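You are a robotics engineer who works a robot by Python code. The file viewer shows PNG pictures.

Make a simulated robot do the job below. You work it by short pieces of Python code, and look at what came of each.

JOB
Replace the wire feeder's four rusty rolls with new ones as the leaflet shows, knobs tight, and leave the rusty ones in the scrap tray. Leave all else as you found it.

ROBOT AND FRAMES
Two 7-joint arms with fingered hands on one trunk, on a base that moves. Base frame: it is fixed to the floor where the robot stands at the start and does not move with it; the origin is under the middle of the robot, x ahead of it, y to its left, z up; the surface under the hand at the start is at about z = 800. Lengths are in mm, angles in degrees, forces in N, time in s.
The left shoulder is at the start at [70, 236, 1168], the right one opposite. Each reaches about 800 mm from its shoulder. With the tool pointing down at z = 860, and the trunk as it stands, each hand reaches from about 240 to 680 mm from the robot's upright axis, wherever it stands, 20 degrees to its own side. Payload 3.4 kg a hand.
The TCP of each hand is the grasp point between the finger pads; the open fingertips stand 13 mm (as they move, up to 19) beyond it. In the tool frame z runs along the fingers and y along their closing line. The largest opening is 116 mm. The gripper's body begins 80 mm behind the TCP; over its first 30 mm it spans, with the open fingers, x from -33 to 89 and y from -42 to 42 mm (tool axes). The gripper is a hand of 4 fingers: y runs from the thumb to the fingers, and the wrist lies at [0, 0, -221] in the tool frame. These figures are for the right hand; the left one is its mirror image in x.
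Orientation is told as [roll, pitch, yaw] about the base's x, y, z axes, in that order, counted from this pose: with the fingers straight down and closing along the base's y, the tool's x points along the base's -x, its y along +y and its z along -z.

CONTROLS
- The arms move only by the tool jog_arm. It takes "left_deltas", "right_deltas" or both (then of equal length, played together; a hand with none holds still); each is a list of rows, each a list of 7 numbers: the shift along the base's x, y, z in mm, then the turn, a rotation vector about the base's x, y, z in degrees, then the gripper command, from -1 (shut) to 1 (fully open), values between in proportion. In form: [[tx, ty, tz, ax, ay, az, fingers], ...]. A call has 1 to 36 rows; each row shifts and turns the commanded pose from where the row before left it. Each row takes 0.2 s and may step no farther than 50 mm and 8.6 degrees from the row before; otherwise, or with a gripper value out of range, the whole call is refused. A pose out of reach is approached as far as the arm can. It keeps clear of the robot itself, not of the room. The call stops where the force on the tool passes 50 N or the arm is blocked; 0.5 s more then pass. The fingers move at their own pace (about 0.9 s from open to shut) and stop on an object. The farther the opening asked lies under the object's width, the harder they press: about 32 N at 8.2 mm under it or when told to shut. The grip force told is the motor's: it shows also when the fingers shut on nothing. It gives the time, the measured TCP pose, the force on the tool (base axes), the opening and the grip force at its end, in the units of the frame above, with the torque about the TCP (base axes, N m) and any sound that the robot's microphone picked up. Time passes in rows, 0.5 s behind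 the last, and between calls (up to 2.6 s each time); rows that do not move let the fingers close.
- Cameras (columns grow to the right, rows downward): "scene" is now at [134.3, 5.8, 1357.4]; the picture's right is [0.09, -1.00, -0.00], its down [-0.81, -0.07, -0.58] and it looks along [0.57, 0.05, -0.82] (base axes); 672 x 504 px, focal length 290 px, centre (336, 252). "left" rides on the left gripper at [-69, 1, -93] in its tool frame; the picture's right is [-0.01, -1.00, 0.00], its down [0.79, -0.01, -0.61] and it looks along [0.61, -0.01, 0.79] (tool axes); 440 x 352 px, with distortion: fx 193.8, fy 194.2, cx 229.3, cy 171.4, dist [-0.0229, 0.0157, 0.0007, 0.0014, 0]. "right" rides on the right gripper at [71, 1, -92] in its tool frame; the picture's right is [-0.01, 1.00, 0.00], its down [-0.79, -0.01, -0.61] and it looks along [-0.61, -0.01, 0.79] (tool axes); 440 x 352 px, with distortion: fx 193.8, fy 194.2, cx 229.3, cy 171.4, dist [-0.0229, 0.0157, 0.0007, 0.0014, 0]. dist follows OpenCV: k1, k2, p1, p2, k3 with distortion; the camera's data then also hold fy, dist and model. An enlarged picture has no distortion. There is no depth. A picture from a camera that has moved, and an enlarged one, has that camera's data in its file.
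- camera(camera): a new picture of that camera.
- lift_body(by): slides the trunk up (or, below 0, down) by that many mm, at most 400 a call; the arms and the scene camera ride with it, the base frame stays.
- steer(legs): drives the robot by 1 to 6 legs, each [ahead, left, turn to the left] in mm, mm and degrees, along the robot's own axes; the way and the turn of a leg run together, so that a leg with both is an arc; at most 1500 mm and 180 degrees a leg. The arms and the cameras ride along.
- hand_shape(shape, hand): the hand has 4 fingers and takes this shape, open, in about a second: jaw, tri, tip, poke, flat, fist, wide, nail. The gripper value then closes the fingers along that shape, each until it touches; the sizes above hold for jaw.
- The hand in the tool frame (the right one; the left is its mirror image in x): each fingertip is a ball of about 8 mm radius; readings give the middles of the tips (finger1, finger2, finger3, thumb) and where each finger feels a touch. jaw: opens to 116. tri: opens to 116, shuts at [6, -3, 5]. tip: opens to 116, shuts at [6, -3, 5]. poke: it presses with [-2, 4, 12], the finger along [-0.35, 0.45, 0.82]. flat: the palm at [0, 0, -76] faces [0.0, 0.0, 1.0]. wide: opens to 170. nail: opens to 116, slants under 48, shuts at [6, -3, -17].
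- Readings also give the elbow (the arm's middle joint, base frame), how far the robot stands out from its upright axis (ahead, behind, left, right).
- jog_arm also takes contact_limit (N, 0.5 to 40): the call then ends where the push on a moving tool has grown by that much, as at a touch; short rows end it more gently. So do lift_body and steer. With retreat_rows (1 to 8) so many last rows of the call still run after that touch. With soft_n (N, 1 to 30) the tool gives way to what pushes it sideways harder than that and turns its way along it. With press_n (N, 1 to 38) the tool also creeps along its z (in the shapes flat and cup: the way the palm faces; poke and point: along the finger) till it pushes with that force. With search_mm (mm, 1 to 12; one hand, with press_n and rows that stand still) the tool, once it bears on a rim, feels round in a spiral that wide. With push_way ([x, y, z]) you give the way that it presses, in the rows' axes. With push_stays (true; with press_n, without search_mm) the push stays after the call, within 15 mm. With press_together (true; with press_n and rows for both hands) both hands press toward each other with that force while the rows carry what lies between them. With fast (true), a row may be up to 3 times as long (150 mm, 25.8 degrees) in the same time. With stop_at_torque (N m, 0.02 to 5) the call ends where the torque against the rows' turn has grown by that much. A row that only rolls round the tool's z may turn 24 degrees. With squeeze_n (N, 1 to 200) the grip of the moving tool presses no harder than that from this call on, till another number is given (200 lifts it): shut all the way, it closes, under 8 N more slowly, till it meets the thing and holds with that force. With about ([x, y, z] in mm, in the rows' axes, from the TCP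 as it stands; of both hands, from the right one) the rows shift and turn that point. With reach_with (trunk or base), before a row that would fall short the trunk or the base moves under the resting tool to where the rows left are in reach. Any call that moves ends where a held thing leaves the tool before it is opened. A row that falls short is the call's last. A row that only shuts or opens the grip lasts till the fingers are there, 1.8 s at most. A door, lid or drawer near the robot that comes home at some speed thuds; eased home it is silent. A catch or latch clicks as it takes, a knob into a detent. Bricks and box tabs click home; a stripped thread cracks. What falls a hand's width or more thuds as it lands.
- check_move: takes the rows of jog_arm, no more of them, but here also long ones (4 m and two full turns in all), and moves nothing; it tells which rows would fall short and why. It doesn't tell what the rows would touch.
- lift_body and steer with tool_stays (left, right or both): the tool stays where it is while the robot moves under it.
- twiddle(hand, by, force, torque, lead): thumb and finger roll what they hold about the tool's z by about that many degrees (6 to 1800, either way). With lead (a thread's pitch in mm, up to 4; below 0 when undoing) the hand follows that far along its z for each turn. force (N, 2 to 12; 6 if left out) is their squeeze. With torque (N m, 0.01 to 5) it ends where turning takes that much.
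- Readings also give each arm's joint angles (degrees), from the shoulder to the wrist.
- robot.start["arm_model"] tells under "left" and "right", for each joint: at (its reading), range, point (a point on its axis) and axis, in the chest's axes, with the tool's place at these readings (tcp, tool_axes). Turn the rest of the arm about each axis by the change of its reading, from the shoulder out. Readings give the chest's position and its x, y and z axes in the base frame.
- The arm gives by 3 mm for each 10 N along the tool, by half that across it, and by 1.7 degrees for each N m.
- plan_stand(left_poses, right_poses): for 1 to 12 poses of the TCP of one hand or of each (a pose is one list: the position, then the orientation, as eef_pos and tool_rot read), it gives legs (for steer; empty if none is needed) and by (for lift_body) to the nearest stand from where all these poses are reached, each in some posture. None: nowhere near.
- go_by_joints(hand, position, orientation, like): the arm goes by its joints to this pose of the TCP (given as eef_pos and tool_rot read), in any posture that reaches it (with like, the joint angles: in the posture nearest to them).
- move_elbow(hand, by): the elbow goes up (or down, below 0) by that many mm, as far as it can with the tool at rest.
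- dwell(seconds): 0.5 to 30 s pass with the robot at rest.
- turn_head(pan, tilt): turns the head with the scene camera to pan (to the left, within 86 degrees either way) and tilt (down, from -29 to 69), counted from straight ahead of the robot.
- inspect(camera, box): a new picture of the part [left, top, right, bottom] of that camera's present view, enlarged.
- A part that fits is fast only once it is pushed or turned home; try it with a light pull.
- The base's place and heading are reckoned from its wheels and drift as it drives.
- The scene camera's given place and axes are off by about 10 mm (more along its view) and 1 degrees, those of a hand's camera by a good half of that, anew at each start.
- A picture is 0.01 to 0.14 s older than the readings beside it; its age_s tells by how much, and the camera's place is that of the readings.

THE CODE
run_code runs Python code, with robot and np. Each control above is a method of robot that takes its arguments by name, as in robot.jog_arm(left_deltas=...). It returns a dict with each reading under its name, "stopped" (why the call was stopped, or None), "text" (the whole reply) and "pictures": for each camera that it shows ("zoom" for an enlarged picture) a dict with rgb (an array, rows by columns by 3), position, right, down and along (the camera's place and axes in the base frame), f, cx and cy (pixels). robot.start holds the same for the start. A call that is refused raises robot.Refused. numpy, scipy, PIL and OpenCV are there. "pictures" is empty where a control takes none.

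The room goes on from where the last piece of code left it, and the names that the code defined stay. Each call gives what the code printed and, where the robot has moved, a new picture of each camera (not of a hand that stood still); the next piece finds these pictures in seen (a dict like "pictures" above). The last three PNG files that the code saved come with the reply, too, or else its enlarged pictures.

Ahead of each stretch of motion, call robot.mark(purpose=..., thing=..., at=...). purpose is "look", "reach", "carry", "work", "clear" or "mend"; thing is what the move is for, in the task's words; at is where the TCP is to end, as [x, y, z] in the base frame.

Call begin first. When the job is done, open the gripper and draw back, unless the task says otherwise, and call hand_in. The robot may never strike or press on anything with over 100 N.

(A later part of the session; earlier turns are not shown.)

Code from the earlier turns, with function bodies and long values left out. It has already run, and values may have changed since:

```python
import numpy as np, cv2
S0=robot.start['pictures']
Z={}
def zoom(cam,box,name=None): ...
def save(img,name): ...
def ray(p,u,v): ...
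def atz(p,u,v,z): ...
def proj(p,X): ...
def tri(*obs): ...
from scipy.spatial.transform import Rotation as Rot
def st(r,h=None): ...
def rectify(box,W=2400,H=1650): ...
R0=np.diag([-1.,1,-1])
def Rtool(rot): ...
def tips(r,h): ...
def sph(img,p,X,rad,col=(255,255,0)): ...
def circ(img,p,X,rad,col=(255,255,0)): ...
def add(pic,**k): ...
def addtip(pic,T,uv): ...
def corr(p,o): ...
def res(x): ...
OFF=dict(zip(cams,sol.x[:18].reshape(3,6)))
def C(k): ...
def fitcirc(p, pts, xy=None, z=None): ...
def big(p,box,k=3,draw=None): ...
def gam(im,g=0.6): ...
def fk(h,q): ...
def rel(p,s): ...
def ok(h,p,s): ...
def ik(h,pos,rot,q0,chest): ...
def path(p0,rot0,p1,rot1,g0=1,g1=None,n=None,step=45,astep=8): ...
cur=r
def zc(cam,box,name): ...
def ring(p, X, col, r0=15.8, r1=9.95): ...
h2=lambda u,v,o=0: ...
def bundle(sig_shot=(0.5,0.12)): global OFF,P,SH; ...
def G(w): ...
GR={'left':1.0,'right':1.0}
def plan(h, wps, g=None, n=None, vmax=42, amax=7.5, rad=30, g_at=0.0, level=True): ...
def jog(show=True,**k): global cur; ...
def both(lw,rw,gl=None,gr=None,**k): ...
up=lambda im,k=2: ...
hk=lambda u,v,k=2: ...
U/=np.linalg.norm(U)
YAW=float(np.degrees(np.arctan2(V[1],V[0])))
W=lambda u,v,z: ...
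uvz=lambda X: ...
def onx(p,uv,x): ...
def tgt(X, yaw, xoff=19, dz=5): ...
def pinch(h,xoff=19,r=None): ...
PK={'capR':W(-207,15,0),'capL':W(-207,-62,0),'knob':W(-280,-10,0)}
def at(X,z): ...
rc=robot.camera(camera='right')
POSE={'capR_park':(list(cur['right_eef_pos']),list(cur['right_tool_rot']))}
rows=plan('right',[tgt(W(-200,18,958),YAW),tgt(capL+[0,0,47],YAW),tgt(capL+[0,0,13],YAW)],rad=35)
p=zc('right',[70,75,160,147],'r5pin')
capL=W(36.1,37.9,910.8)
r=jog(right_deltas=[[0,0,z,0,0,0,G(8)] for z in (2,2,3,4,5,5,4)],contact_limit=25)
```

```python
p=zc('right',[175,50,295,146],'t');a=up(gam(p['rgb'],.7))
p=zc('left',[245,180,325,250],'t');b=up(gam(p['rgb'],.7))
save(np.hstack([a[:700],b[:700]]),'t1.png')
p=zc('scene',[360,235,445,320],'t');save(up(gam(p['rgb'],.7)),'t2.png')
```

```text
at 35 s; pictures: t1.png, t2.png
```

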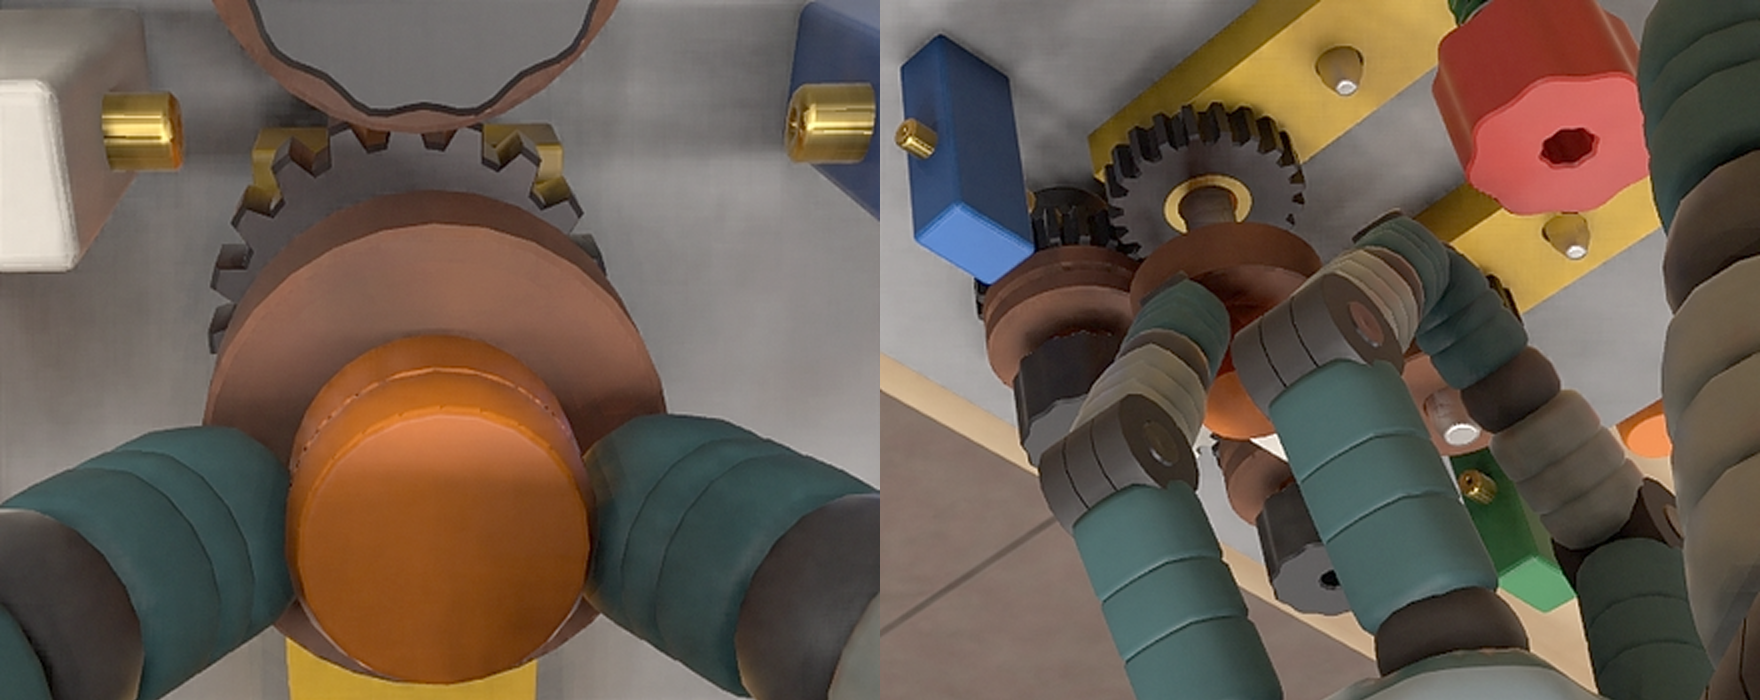

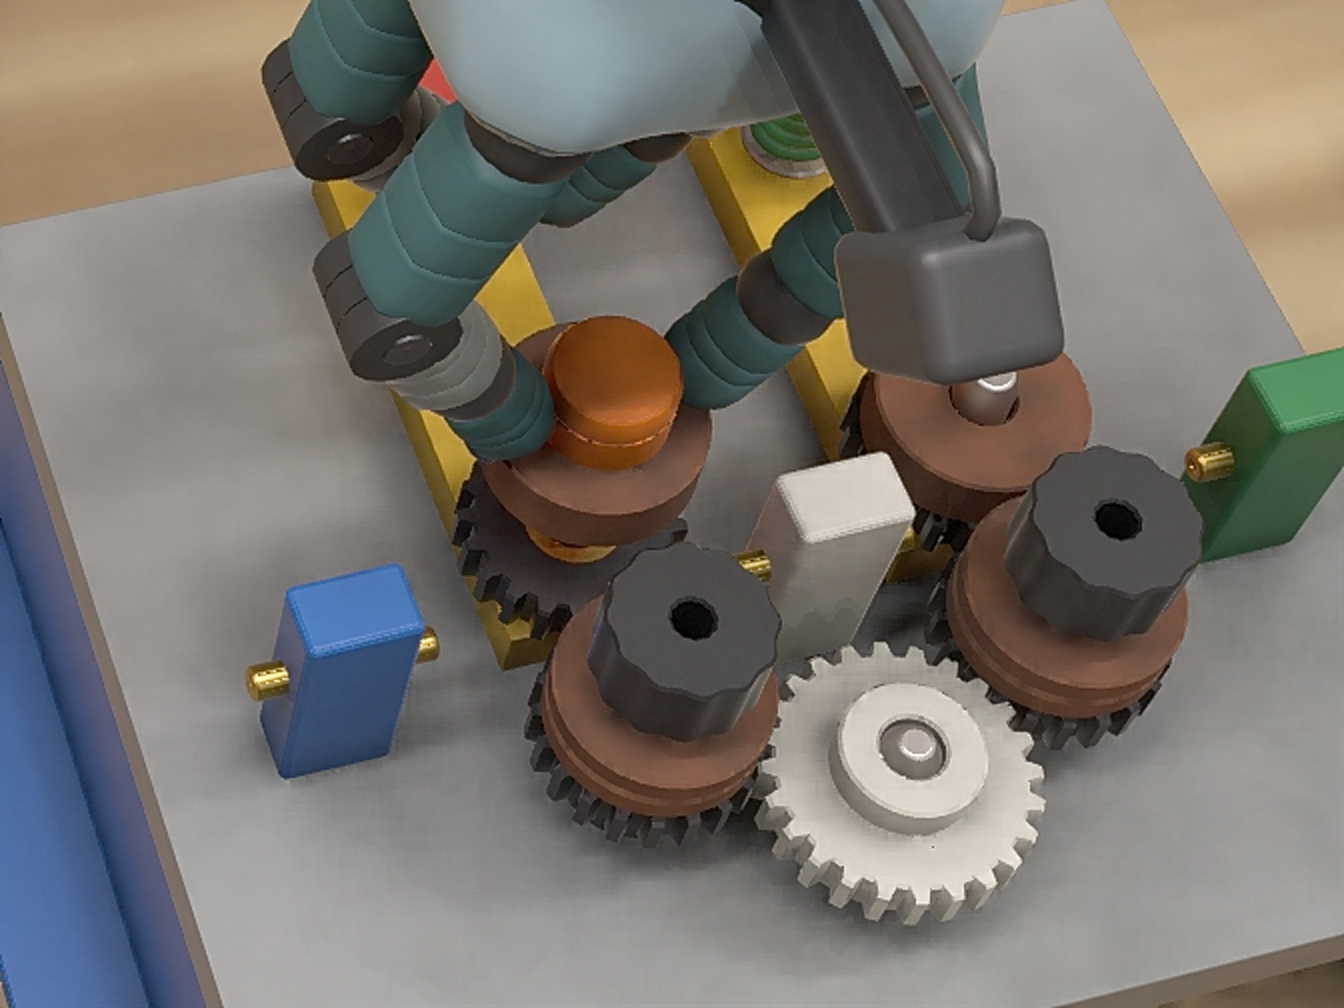

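```python
robot.mark(purpose='mend',thing='left rusty pressure roll',at=[424.9,-154.5,921])
r=jog(right_deltas=[[-0.7,0,-2,0,0,0,G(8)]]+[[0,0,-z,0,0,0,G(8)] for z in (2,2,3,3,3,2,2)],contact_limit=2.5)
print(uvz(pinch('right')),r['right_fingertips'],r.get('right_touch'))
p=zc('left',[245,180,325,250],'t');b=up(gam(p['rgb'],.7));save(b,'t1.png')
```

```text
right pos [423.7, -156.4, 921.4] rot [0.1, -0.2, -9.0] F [0.5, -1.8, -0.6] T [0.01, -0.01, 0.02] open 17.2 grip 25.5 tip
stopped None t 37.9
  | right joints allow a turn about the tool's z of: [40.0, -300.0]
[ 34.95  38.67 916.59] [[19.2, 16.4, 5.2], [-18.7, 6.3, -0.2], [-19.7, -4.7, -0.4], [17.6, -16.4, 4.3]] [[19.6, 17.8, 12.3], None, None, [18.2, -17.4, 12.0]]
at 38 s; pictures: scene, right, t1.png
```

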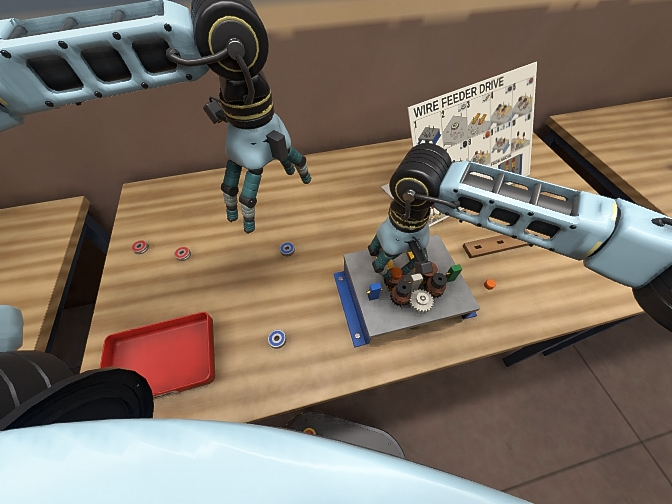

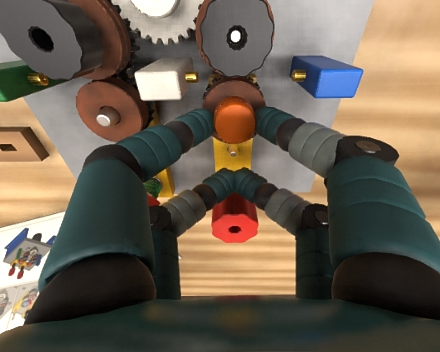

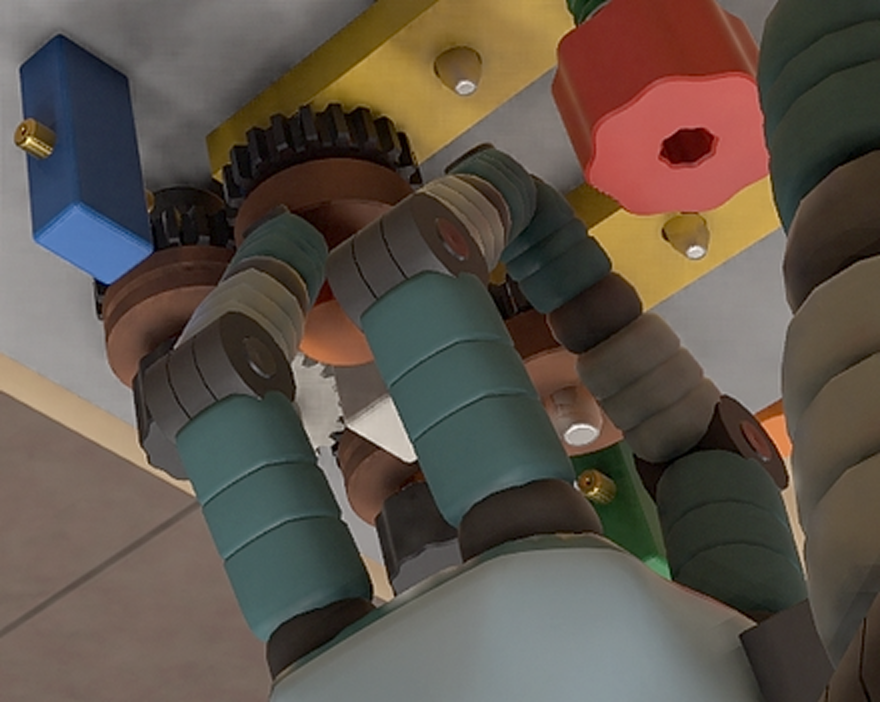

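```python
r=jog(right_deltas=[[0.3,0.8,-1.5,0,0,0,G(8)],[0,0,-1,0,0,0,G(8)],[0,0,0,0,0,0,G(29)],[0,0,0,0,0,0,G(29)]])
print(uvz(pinch('right')),r['right_fingertips'],r.get('right_touch'))
p=zc('right',[190,70,280,142],'t');q=big(C('t'),[0,0,440,350],2);q['rgb']=gam(q['rgb'],.7)
for z in (916.7,920,923):circ(q['rgb'],q,W(36.1,37.9,z),10.5,(0,255,255))
circ(q['rgb'],q,W(36.1,37.9,902),18)
p=zc('left',[245,180,325,250],'t');b=up(gam(p['rgb'],.7));save(np.hstack([q['rgb'][:700],b[:700]]),'t1.png')
```

```text
right pos [422.6, -154.9, 918.9] rot [0.2, -0.1, -9.4] F [-0.2, -0.4, 0.1] T [-0.02, -0.02, -0.01] open 28.6 grip 0.1 tip
stopped None t 39.5
  | left_mean force: [-0.21, 0.3, 0.55] | right_mean force: [-0.23, 0.13, -0.05] | right joints allow a turn about the tool's z of: [40.0, -300.0]
[ 36.5   36.54 914.02] [[19.4, 23.0, 4.8], [-18.9, 22.5, 4.0], [-18.2, -22.7, 5.4], [19.0, -22.8, 4.9]] None
at 40 s; pictures: scene, right, t1.png
```

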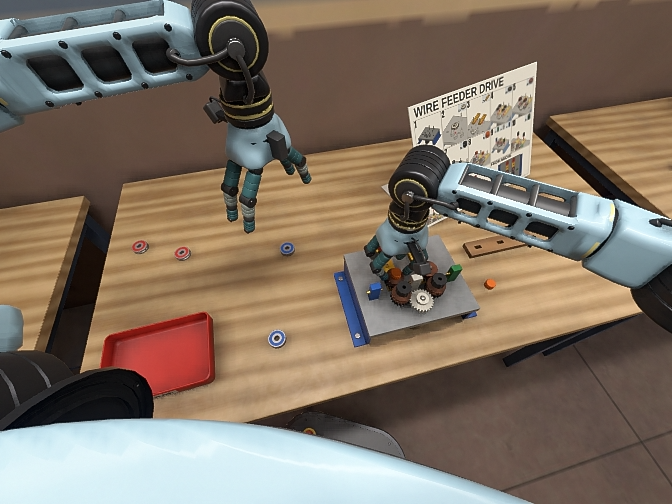

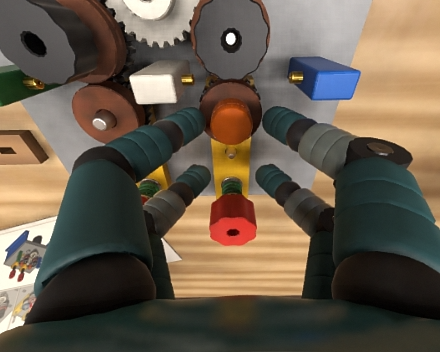

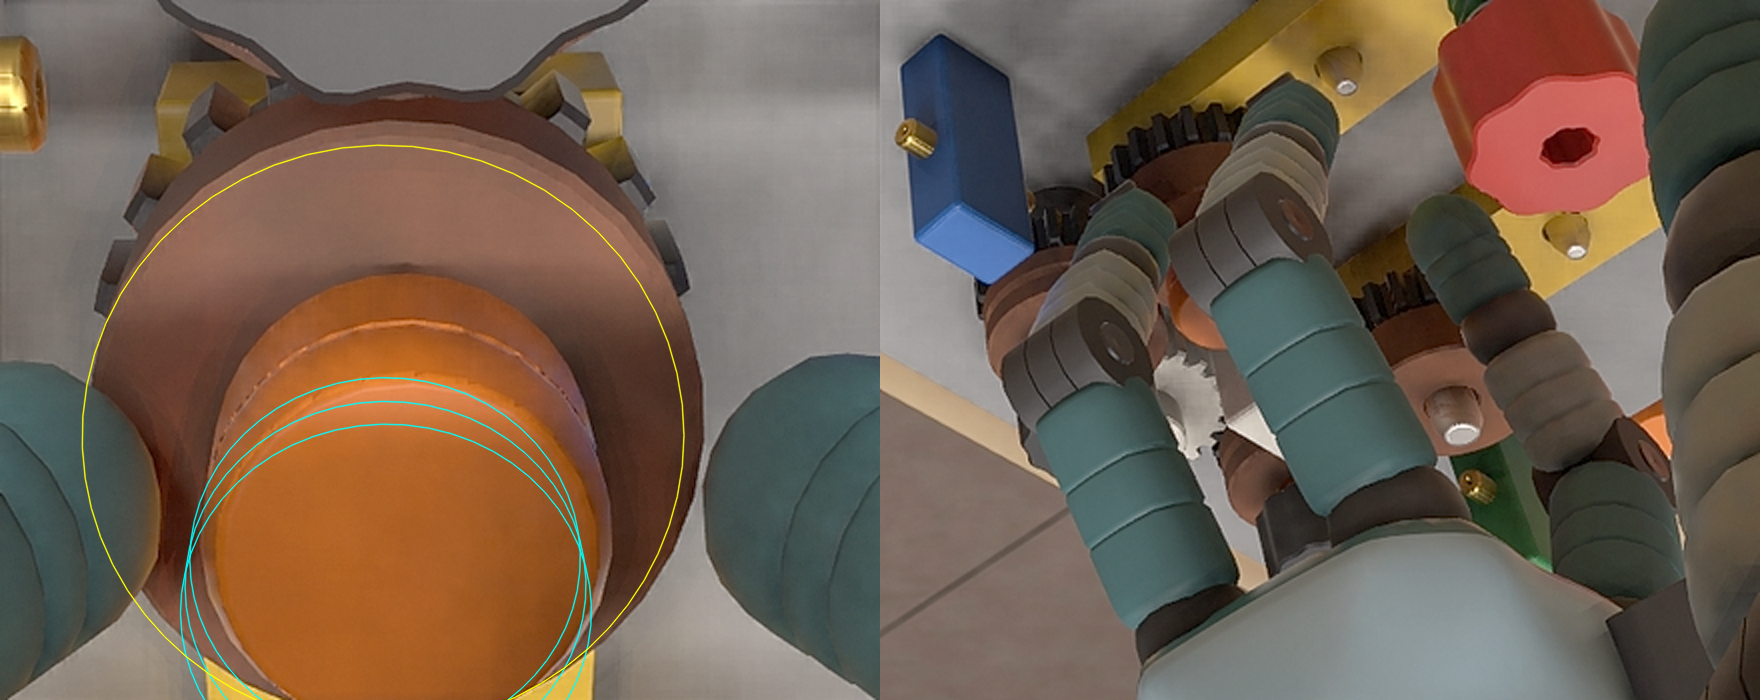

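```python
robot.mark(purpose='mend',thing='left orange cap',at=tgt(W(36,38,940),YAW)[:3])
d=-1.0*U
r=jog(right_deltas=[[*d,0,0,0,G(26)],[0,0,0,0,0,0,G(8)]],squeeze_n=12);print(uvz(pinch('right')),r['right_fingertips'],r.get('right_touch'))
t=[x for x in r['right_touch'] if x]
if len(t)==2 and max(x[2] for x in t)<9:
    POSE['capL_on']=(list(cur['right_eef_pos']),list(cur['right_tool_rot']))
    r=jog(right_deltas=[[0,0,z,0,0,0,G(8)] for z in (2,3,4,5,5,4)],contact_limit=25)
    print(uvz(pinch('right')),r['right_fingertips'],r.get('right_touch'))
p=zc('left',[245,180,325,250],'t');b=up(gam(p['rgb'],.7));save(b,'t1.png')
```

```text
right pos [422.6, -155.4, 918.0] rot [0.2, -0.1, -9.4] F [0.0, 0.1, -0.2] T [-0.02, -0.01, -0.04] open 15.0 grip 11.5 tip
stopped None t 40.7
  | right joints allow a turn about the tool's z of: [40.0, -300.0]
[ 35.96  36.07 912.97] [[20.0, 17.3, 5.1], [-18.1, 9.1, 2.6], [-18.6, -10.1, 3.4], [19.5, -17.2, 4.9]] [[18.0, 10.6, 3.9], None, None, [18.4, -11.6, 4.1]]
right pos [424.2, -156.2, 940.9] rot [0.2, -0.1, -9.4] F [-0.2, 0.0, -0.4] T [-0.01, 0.01, -0.02] open 15.7 grip 12.0 tip
stopped None t 42.4
  | right joints allow a turn about the tool's z of: [50.0, -300.0]
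[ 35.31  38.67 936.92] [[18.6, 16.1, 4.1], [-18.8, 6.5, 1.4], [-19.1, -6.0, 1.8], [19.1, -16.2, 3.8]] [[18.4, 11.2, 3.5], None, None, [19.5, -11.3, 3.2]]
at 42 s; pictures: scene, right, t1.png
```

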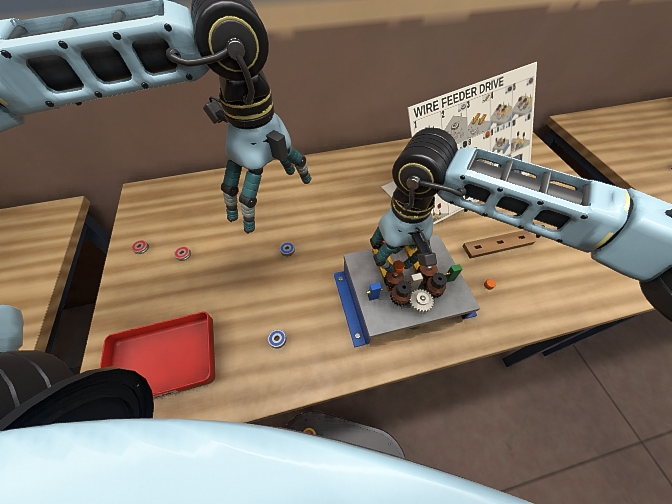

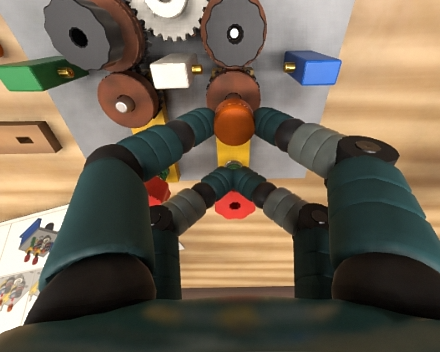

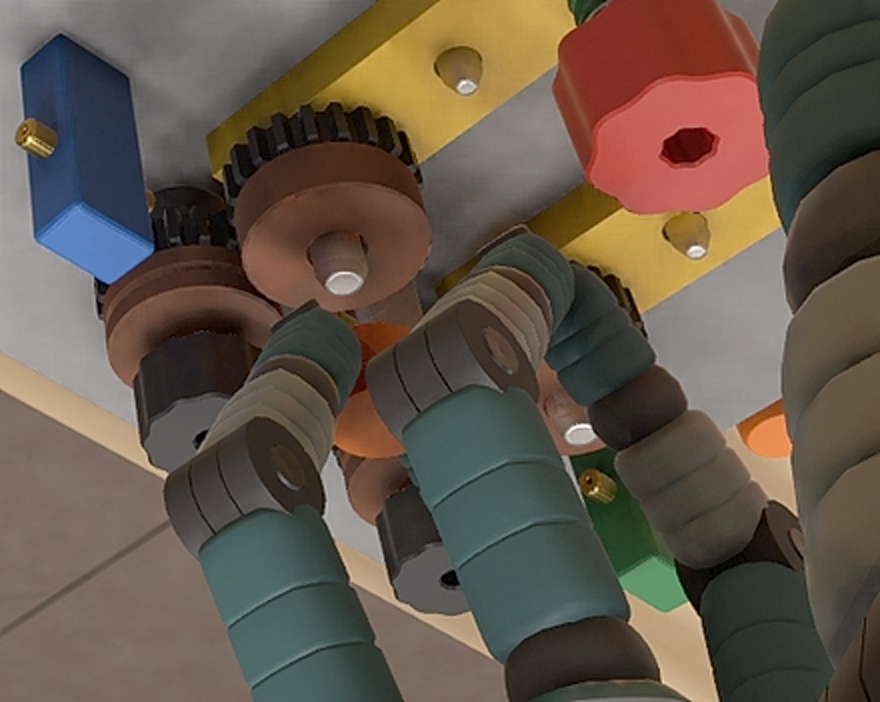

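```python
robot.mark(purpose='carry',thing='left orange cap',at=tgt(at(PK['capL'],809),YAW)[:3])
rows=plan('right',[tgt(W(30,35,960),YAW),tgt(W(-195,-58,952),YAW),tgt(at(PK['capL'],820),YAW)],rad=45)
print(len(rows),robot.check_move(right_deltas=rows)['text'][:60])
r=jog(right_deltas=rows)
r=jog(right_deltas=[[0,0,-z,0,0,0,GR['right']] for z in (4,3,2,2,1.5,1.5,1.5,1.5,1.5)],contact_limit=2.5)
print(uvz(pinch('right')),r['right_fingertips'],r.get('right_touch'))
POSE['capL_park']=(list(cur['right_eef_pos']),list(cur['right_tool_rot']))
p=zc('right',[175,50,295,146],'capLpark')
p=zc('scene',[360,222,472,316],'s6')
```

```text
12 every row is in reach
right fingertips at the last pose, as 
right pos [287.7, -379.9, 825.4] rot [0.1, 0.0, -8.9] F [0.9, 0.5, 0.2] T [0.03, 0.04, -0.01] open 15.7 grip 12.0 tip
stopped None t 45.9
  | right joints allow a turn about the tool's z of: [70.0, -270.0]
right pos [285.8, -378.8, 813.9] rot [0.1, 0.1, -8.9] F [0.0, -0.4, 1.2] T [0.01, 0.0, 0.01] open 15.7 grip 12.2 tip
stopped stopped in row 8 (right hand): the force on the tool changed by as much as was asked; the commanded pose now lies on the row's line, as far along as the tool got t 47.9
  | right joints allow a turn about the tool's z of: [70.0, -270.0] | stopped in row 8 (right hand): the force on the tool changed by as much as was asked; the commanded pose now lies on the row's line, as far along as the tool got
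[-206.34  -63.3   809.98] [[18.6, 16.1, 4.1], [-18.8, 6.5, 1.4], [-19.1, -6.0, 1.8], [19.1, -16.2, 3.8]] [[18.3, 10.8, 3.3], None, None, [18.5, -10.8, 3.4]]
at 48 s; pictures: scene, right, 345_zoom.png, 346_zoom.png
```

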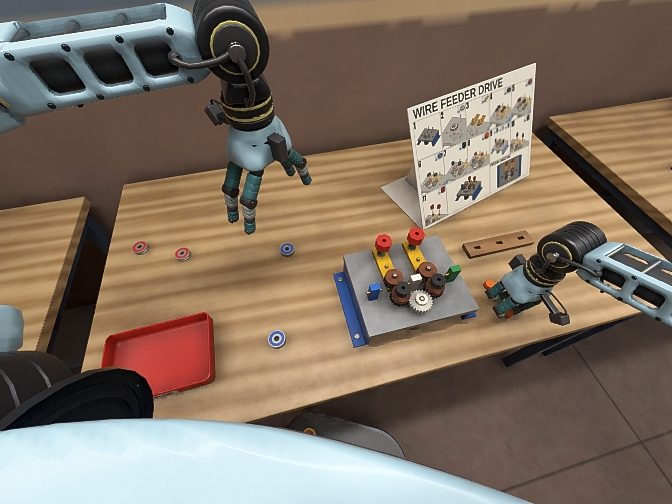

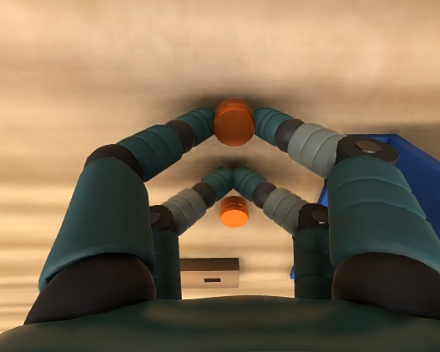

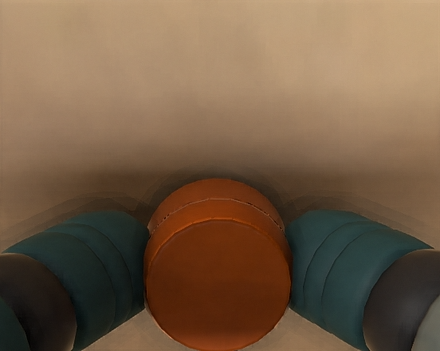

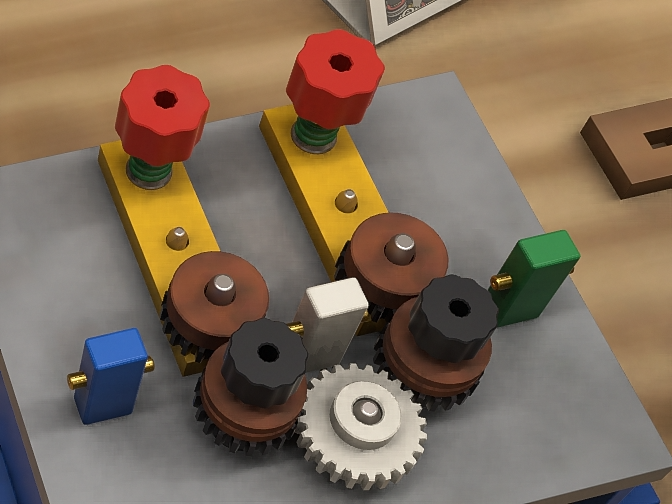

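```python
def nomcam(h):
    p=S0[h];Rt=Rtool(robot.start[h+'_tool_rot'])
    q=dict(p);q['position']=np.array([71.,1,-92]) if h=='right' else np.array([-69.,1,-93])
    for a in ('right','down','along'):q[a]=np.array(p[a])@Rt
    return corr(q,OFF[h])
CT={h:nomcam(h) for h in ('left','right')}
def intool(p,h):
    q=dict(p)
    for a in ('position','right','down','along'):q[a]=CT[h][a]
    return q
for h in CT: print(h,{a:np.round(CT[h][a],4) for a in ('position','right','down','along')})
ims=[]
for k,h,y in (('r4c','right',26.75),('righttip60','right',66),('righttip290','right',66),('lefttip60','left',66),('lefttip290','left',66),('capLpark','right',16.2)):
    q=big(intool(Z[k],h),[0,0,440,350],1.5)
    q['rgb']=gam(q['rgb'],.7)
    for X in [(19,y,5),(-19,y,5),(19,-y,5),(-19,-y,5)]: sph(q['rgb'],q,np.array(X,float),8)
    if k=='capLpark':circ(q['rgb'],q,[19,0,-1],10.5,(0,255,255))
    ims.append(q['rgb'])
save(np.vstack([np.hstack(ims[:3]),np.hstack(ims[3:])]),'t1.png')
```

```text
left {'position': array([-68.32,   1.49, -91.62]), 'right': array([-0.01, -1.  ,  0.  ]), 'down': array([ 0.79, -0.01, -0.61]), 'along': array([ 0.61, -0.  ,  0.79])}
right {'position': array([ 62.97,  -0.2 , -92.79]), 'right': array([-0.01,  1.  , -0.01]), 'down': array([-0.79, -0.01, -0.61]), 'along': array([-0.61, -0.  ,  0.79])}
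at 48 s; pictures: t1.png
```

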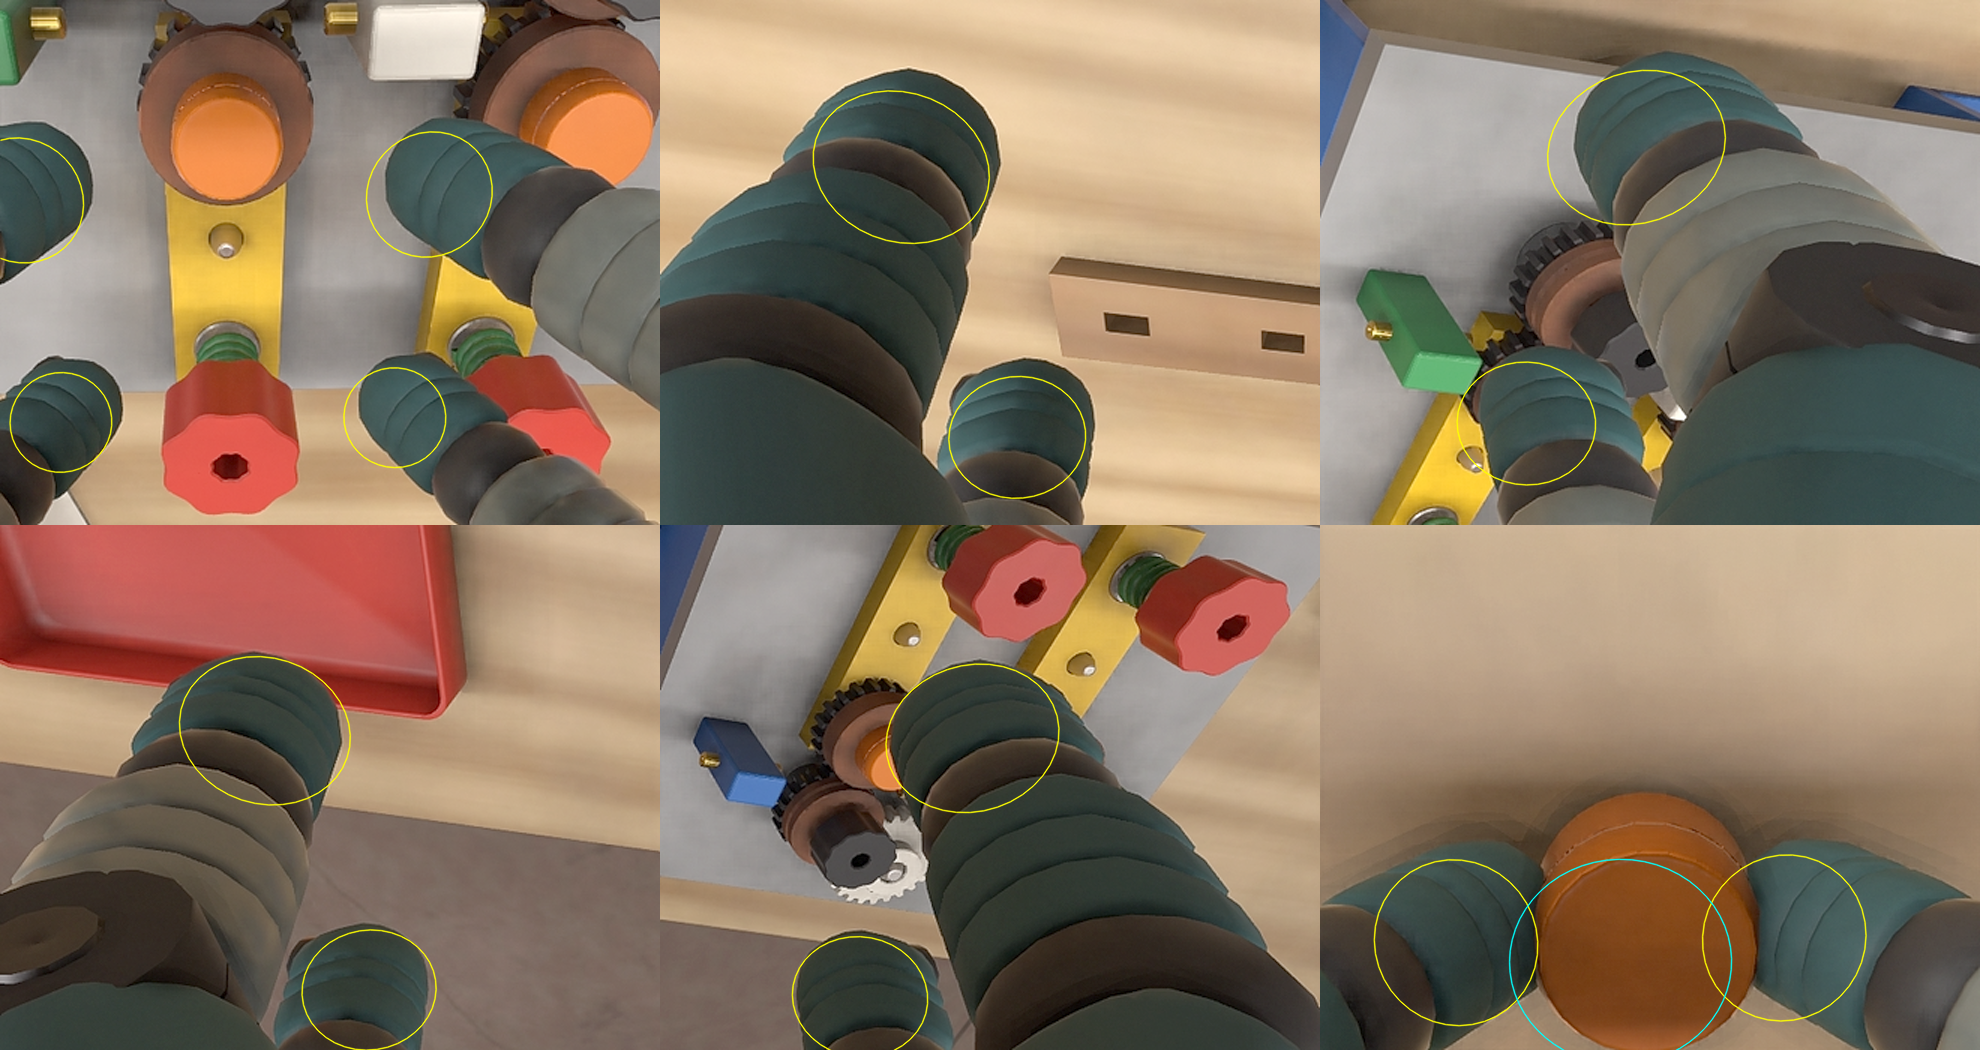

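```python
CT['right']['position']=np.array([61.5,-2.0,-92.8]);CT['left']['position']=np.array([-68.3,1.1,-91.6])
PIN=np.array([19.,0,5])
EST={h:dict(p=np.array(cur[h+'_eef_pos'],float),e=np.array(cur[h+'_tool_rot'],float)) for h in ('left','right')}
EST['right']['p']=np.array([286.7,-379.3,813.7])
def eul(R,near):
    e=Rot.from_matrix(R@R0).as_euler('xyz',degrees=True);e[2]+=360*np.round((near[2]-e[2])/360);return e
def pp(h,off=PIN): return EST[h]['p']+Rtool(EST[h]['e'])@off
def route(h,wps,g=None,n=None,vmax=42,amax=7.5,rad=30,g_at=0.0,off=PIN,ease=(3.,3.5)):
    # wps: (point[3], pitch, yaw) of the pinch point; smooth rows with rounded corners
    e0=EST[h]['e'];k=vmax/amax;sc=np.array([1,1,1,k,k,k])
    Wp=[np.r_[pp(h,off),e0]*sc]+[np.r_[w[0],0,w[1],w[2]]*sc for w in wps];pts=[Wp[0]]
    for i in range(1,len(Wp)-1):
        a,b,c=Wp[i-1:i+2];la,lc=np.linalg.norm((b-a)[:3]),np.linalg.norm((c-b)[:3])
        A=b+(a-b)*min(.5,rad/max(la,1e-6));Cc=b+(c-b)*min(.5,rad/max(lc,1e-6))
        pts+=[(1-t)**2*A+2*t*(1-t)*b+t*t*Cc for t in np.linspace(0,1,12)]
    pts=np.array(pts+[Wp[-1]]);d=np.diff(pts,axis=0)
    s=np.r_[0,np.cumsum(np.maximum(np.linalg.norm(d[:,:3],axis=1),np.linalg.norm(d[:,3:],axis=1))+1e-9)];L=s[-1]
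    def prof(n):
        w=np.minimum(1,np.minimum((np.arange(n)+1)/ease[0],(n-np.arange(n))/ease[1]));return w/w.sum()
    if n is None:
        n=1
        while (prof(n)*L).max()>vmax:n+=1
    Q=np.array([np.interp(np.r_[0,np.cumsum(prof(n))]*L,s,pts[:,j]) for j in range(6)]).T/sc
    Rs=[Rtool(q[3:]) for q in Q];Ts=[q[:3]-R@off for q,R in zip(Q,Rs)];g1=GR[h] if g is None else g
    return [[*map(float,Ts[i+1]-Ts[i]),*map(float,np.degrees(Rot.from_matrix(Rs[i+1]@Rs[i].T).as_rotvec())),g1 if i>=g_at*n else GR[h]] for i in range(n)]
LOG=[]
def go(gain=0.3,show=True,**k):
    global cur
    r=robot.jog_arm(**k);cur=r;LOG.append({a:b for a,b in r.items() if a!='pictures'})
    for h in ('left','right'):
        if h+'_deltas' not in k: continue
        rows=k[h+'_deltas'];E=EST[h];m=np.array(r[h+'_eef_pos'],float);Rm=Rtool(r[h+'_tool_rot'])
        traj=[(E['p'].copy(),E['e'].copy())]
        for w in rows:
            for j in range(10):
                p_,e_=traj[-1];traj.append((p_+np.array(w[:3])/10,eul(Rot.from_rotvec(np.radians(w[3:6])/10).as_matrix()@Rtool(e_),e_)))
        if r['stopped']:
            i=int(np.argmin([np.linalg.norm(p_-m)+np.degrees(Rot.from_matrix(Rm@Rtool(e_).T).magnitude()) for p_,e_ in traj]));GR[h]=rows[min(len(rows)-1,i//10)][6]
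        else: i=-1;GR[h]=rows[-1][6]
        p_,e_=traj[i];err=m-p_
        gz=1.0 if ('press_n' in k or 'soft_n' in k or np.linalg.norm(err)>4) else gain
        E['p']=p_+np.array([gz if 'search_mm' in k or 'soft_n' in k or np.linalg.norm(err[:2])>4 else gain]*2+[gz])*err
        E['e']=e_+gain*(eul(Rm,e_)-e_)
        if show: print(h,'pinch uvz',uvz(pp(h)),'e',E['e'],'err',err,'F',r.get(h+'_mean force',r[h+'_force']),'T',r[h+'_torque'],'open',r[h+'_opening'],'grip',r[h+'_gripper_force'],'touch',r.get(h+'_touch'))
    ex=[l for l in r['text'].split('\n') if not any(l.startswith(w) for w in ('clock','left','right','trunk tr','robot x','stands','chest','head'))]
    if ex: print('  |',' | '.join(ex)[:400])
    return r
def wcam(h,p):
    # the picture's camera in the base frame, from the filtered hand pose and the trimmed mount
    q=dict(p);Rt=Rtool(EST[h]['e']);q['position']=EST[h]['p']+Rt@CT[h]['position']
    for a in ('right','down','along'):q[a]=Rt@CT[h][a]
    return q
def look(h,X,half=30,k=2):
    f=dict(S0[h]);q=wcam(h,f);c=proj(q,X);s=half*q['f']/((X-q['position'])@q['along'])
    b=[c[0]-1.25*s,c[1]-s,c[0]+1.25*s,c[1]+s];b=[int(max(0,b[0])),int(max(0,b[1])),int(min(440,b[2])),int(min(352,b[3]))]
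    p=wcam(h,zoom(h,b));H,Wd=p['rgb'].shape[:2];return big(p,[0,0,Wd,H],k)
def edgefit(q,circles,X,span=3.5,step=0.1,arcs=None):
    # shift (dx,dy) of coaxial circles [(dz,R)] about X that best lies on the picture's edges
    g=cv2.GaussianBlur(np.sqrt(q['rgb'].astype(np.float32)),(0,0),1.5)
    gx=cv2.Sobel(g,cv2.CV_32F,1,0);gy=cv2.Sobel(g,cv2.CV_32F,0,1);H,Wd=g.shape[:2]
    t=np.linspace(0,2*np.pi,120,endpoint=False);M=np.array([q['right'],q['down'],q['along']])
    def pr(Pt): c=(Pt-q['position'])@M.T;return c[:,:2]/c[:,2:]*q['f']+[q['cx'],q['cy']]
    def score(d):
        s=0
        for dz,R in circles:
            uv=pr(np.array(X)+[d[0],d[1],dz]+R*np.c_[np.cos(t),np.sin(t),0*t]);tn=np.roll(uv,-1,0)-np.roll(uv,1,0);tn/=np.linalg.norm(tn,axis=1)[:,None]
            i=np.round(uv).astype(int);okk=(i[:,0]>=0)&(i[:,0]<Wd)&(i[:,1]>=0)&(i[:,1]<H);i=i[okk];tn=tn[okk]
            v=np.linalg.norm(gx[i[:,1],i[:,0]]*tn[:,1:]-gy[i[:,1],i[:,0]]*tn[:,:1],axis=1);s+=np.minimum(v,4).sum()
        return s
    best=np.zeros(2)
    for sp,stp in ((span,.25),(.3,.05)):
        gr=np.arange(-sp,sp+1e-6,stp);c=[best+[a,b] for a in gr for b in gr];best=c[int(np.argmax([score(d) for d in c]))]
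    Y=np.array(X)+[best[0],best[1],0];im=gam(q['rgb'],.7)
    for dz,R in circles:circ(im,q,Y+[0,0,dz],R)
    return Y,im
robot.mark(purpose='clear',thing='left orange cap',at=list(EST['right']['p']+[0,0,40]))
go(right_deltas=[[0,0,0,0,0,0,G(36)]],show=False)
TILT=-7;kL=W(36,0,921);kR=W(-36,0,921)
robot.mark(purpose='reach',thing='left black knob',at=list(kL-Rtool([0,TILT,YAW])@PIN))
rows=route('right',[(W(-200,-58,960),-2,YAW),(kL+[0,0,45],TILT,YAW),(kL+[0,0,17],TILT,YAW)],G(40),rad=35,g_at=.3)
print(len(rows),robot.check_move(right_deltas=rows)['text'][:60])
r=go(right_deltas=rows)
q=look('right',W(36,0,925.7),20);Y,im=edgefit(q,[(0,3.6),(-.5,13.6)],W(36,0,925.7));print('knob',uvz(Y));save(im,'t1.png')
```

```text
12 every row is in reach
right fingertips at the last pose, as 
right pinch uvz [ 36.02   0.49 937.54] e [-0.03 -6.97 -8.93] err [ 1.66 -0.11 -1.58] F [0.4, -0.1, 0.7] T [-0.02, 0.03, -0.02] open 38.5 grip 0.1 touch None
knob [ 36.57  -0.85 925.7 ]
at 53 s; pictures: scene, right, t1.png
```

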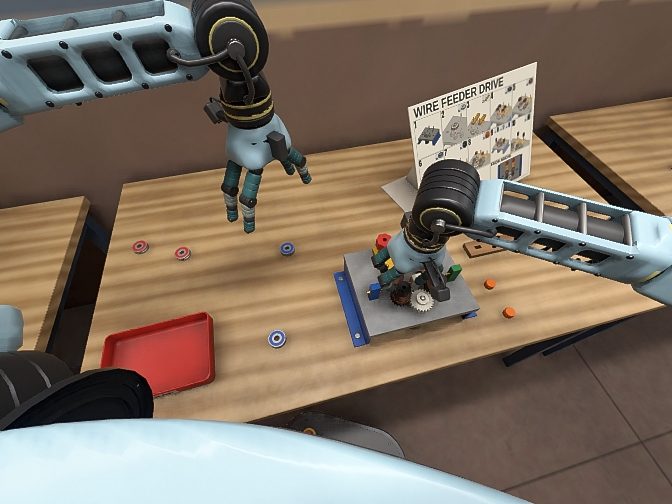

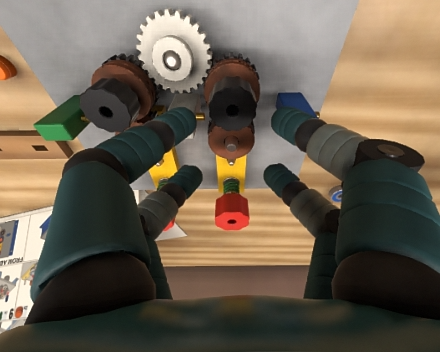

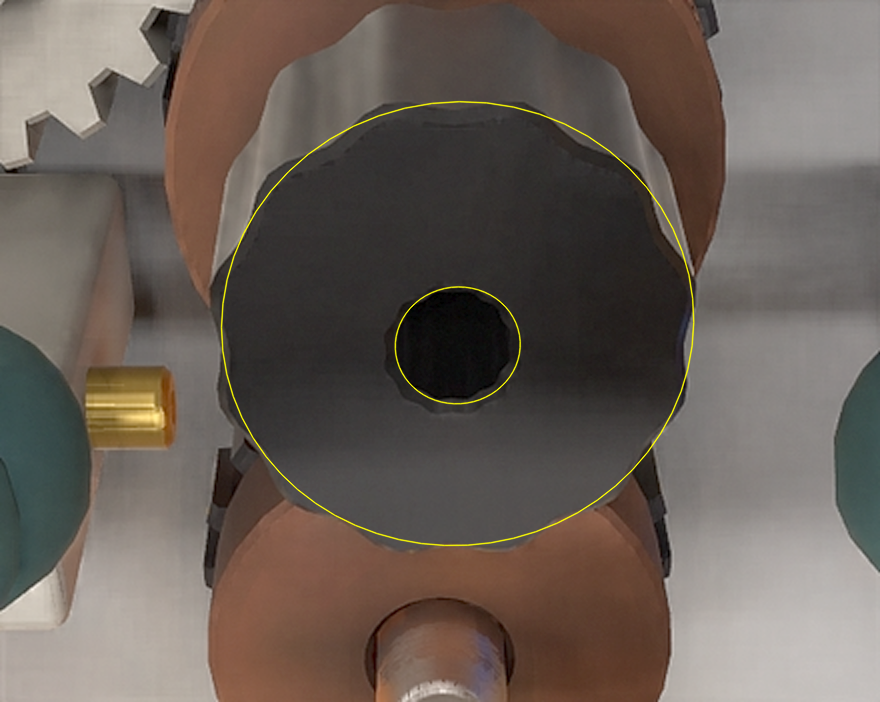

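```python
kL=W(36.2,-0.6,921)
r=go(right_deltas=route('right',[(kL,TILT,YAW)],vmax=5),contact_limit=5)
robot.mark(purpose='work',thing='left black knob',at=list(EST['right']['p']))
r=go(right_deltas=[[0,0,0,0,0,0,-1]],squeeze_n=200);print(r['right_fingertips'])
def spin(h,ang,dz=0.,step=18.,g=None,ease=(2.,2.5),dxy=(0,0)):
    # rows that turn the hand about the upright axis through the pinch
    n=1
    prof=lambda n:(lambda w:w/w.sum())(np.minimum(1,np.minimum((np.arange(n)+1)/ease[0],(n-np.arange(n))/ease[1])))
    while (prof(n)*abs(ang)).max()>step:n+=1
    R=Rtool(EST[h]['e']);rows=[]
    for w in prof(n):
        R2=Rot.from_euler('z',ang*w,degrees=True).as_matrix()@R
        rows.append([*map(float,(R-R2)@PIN+w*np.array([dxy[0],dxy[1],dz])),0.,0.,float(ang*w),GR[h] if g is None else g]);R=R2
    return rows
def tq(r,h='right'):
    F=np.array(r[h+'_force']);return float(r[h+'_torque'][2]-np.cross(Rtool(EST[h]['e'])@PIN/1000,F)[2])
print(robot.check_move(right_deltas=spin('right',285,step=15))['text'][:200])
r=go(right_deltas=spin('right',24,step=2.5),stop_at_torque=0.2);print('tq',tq(r))
q=look('right',W(36,0,925.7),25);save(gam(q['rgb']),'t1.png')
```

```text
right pinch uvz [ 35.81  -0.66 921.08] e [-0.03 -6.97 -8.93] err [-0.38 -1.2   0.22] F [-0.5, 0.1, 0.3] T [-0.01, 0.01, 0.04] open 38.5 grip 0.1 touch None
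right pinch uvz [ 35.53  -0.7  921.1 ] e [-0.05 -6.95 -8.89] err [-0.27 -0.84  0.06] F [-0.29, -0.37, 0.16] T [0.0, 0.0, 0.02] open 17.3 grip 0.1 touch [[17.3, 14.3, 4.9], None, None, [16.6, -12.7, 5.4]]
[[18.8, 21.7, 3.7], [-18.9, 9.6, 4.3], [-18.6, -12.3, 5.3], [19.5, -20.1, 4.6]]
every row is in reach
right fingertips at the last pose, as now bent (base frame): [[388.0, -144.0, 922.0], [379.0, -183.0, 926.0], [357.0, -185.0, 925.0], [346.0, -148.0, 920.0]]
right pinch uvz [ 35.14  -1.14 920.76] e [-0.01 -6.93 14.93] err [-1.57 -1.27 -1.16] F [-5.3, -5.6, 0.8] T [0.02, 0.0, -0.07] open 14.5 grip 31.7 touch [[17.6, 15.0, 4.4], None, None, [17.4, -12.4, 3.6]]
tq -0.14386102212201016
at 59 s; pictures: scene, right, t1.png
```

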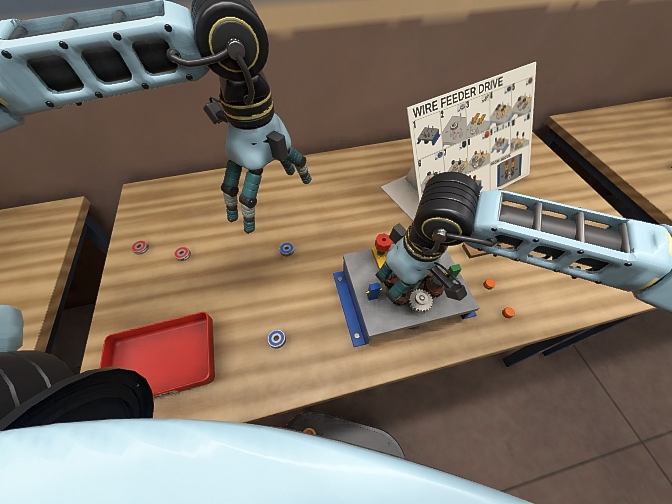

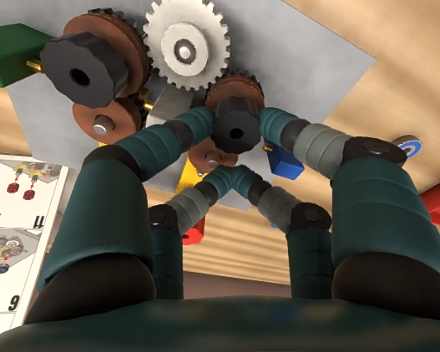

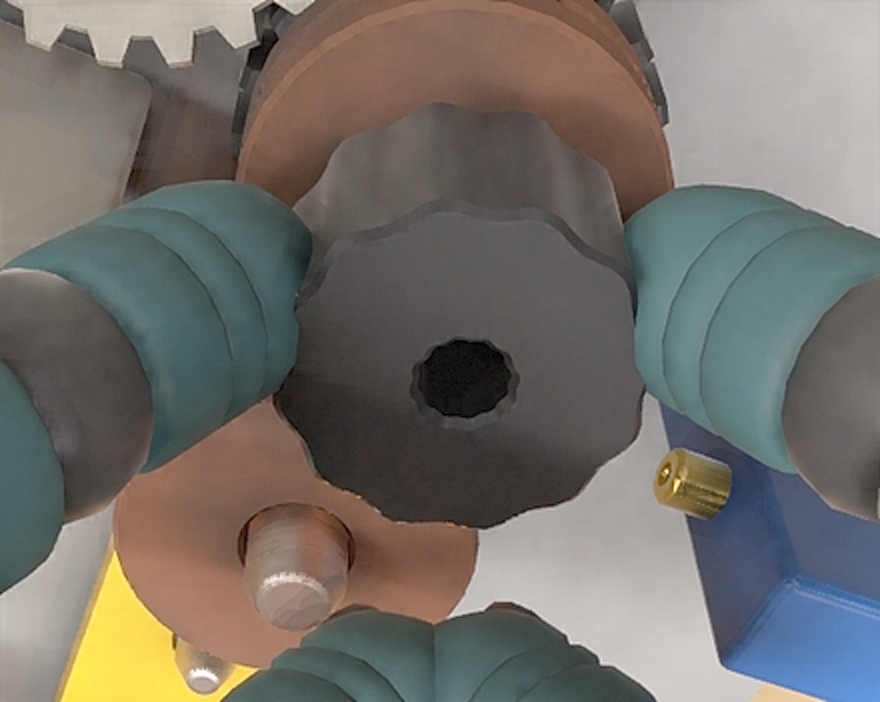

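```python
def totool(h,X): return (np.array(X)-EST[h]['p'])@Rtool(EST[h]['e'])
X=atz(q,466,383,925.7);print(uvz(X),totool('right',X-[0,0,4.7]))
def lobes(q,X,R=13.6):
    g=cv2.GaussianBlur(np.sqrt(q['rgb'].astype(np.float32)),(0,0),1.2);t=np.radians(np.arange(0,360,1.));best=[]
    from scipy.ndimage import map_coordinates
    M=np.array([q['right'],q['down'],q['along']])
    def samp(r):
        c=(X+np.c_[r*np.cos(t),r*np.sin(t),0*t]-q['position'])@M.T;uv=c[:,:2]/c[:,2:]*q['f']+[q['cx'],q['cy']]
        return np.array([map_coordinates(g[...,i],[uv[:,1],uv[:,0]],order=1,mode='nearest') for i in range(3)]).T
    sc=[]
    for ph in range(30):
        sc.append(max(np.minimum(np.linalg.norm(samp(R0_+.5*np.cos(12*(t-np.radians(ph)))+.15)-samp(R0_+.5*np.cos(12*(t-np.radians(ph)))-.15),axis=1),1.5).sum() for R0_ in (12.9,13.2,13.5,13.8)))
    return int(np.argmax(sc)),round(max(sc)/np.median(sc),2)
print('now',lobes(q,X-[0,0,.3]))
qq=big(C('r4b'),[0,0,440,350],2);print('start',lobes(qq,atz(qq,607,484,925.7)-[0,0,.3]))
qq=big(C('r4a'),[0,0,440,350],2);print('start R',lobes(qq,atz(qq,360,497,925.7)-[0,0,.3]))
print(cur['right_fingertips'],cur['right_eef_pos'],cur['right_tool_rot'],EST['right'])
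```

```text
[ 38.39   1.44 925.7 ] [15.32  1.93  5.2 ]
now (23, np.float32(1.45))
start (6, np.float32(1.49))
start R (6, np.float32(1.28))
[[19.6, 19.9, 4.5], [-19.2, 4.2, 4.1], [-19.4, -4.5, 4.7], [18.8, -15.1, 2.8]] [382.8, -143.3, 927.2] [0.1, -6.9, 14.5] {'p': array([ 383.9 , -142.41,  928.01]), 'e': array([-0.01, -6.93, 14.93])}
at 59 s; pictures: none, as the robot has not moved
```

```python
ims=[]
for box in ([30,0,250,176],[150,60,310,188]):
    p=wcam('right',zoom('right',box));q=big(p,[0,0,440,350],2);im=gam(q['rgb'],.7)
    for X,R in [(W(36,0,925.7),13.6),(W(36,0,925.7),3.7),(W(-36,0,925.7),13.6),(W(-36,0,925.7),3.7),(W(0,-19.15,898.8),11.55),(W(36,0,902),18),(W(-36,38,902),18),(W(36,38,902),18),(W(36,38,902),5.5)]:circ(im,q,X,R)
    for X in cur['right_fingertips']: sph(im,q,EST['right']['p']+Rtool(EST['right']['e'])@np.array(X),8,(0,255,255))
    ims.append(im)
save(np.hstack(ims),'t1.png')
```

```text
at 59 s; pictures: t1.png
```

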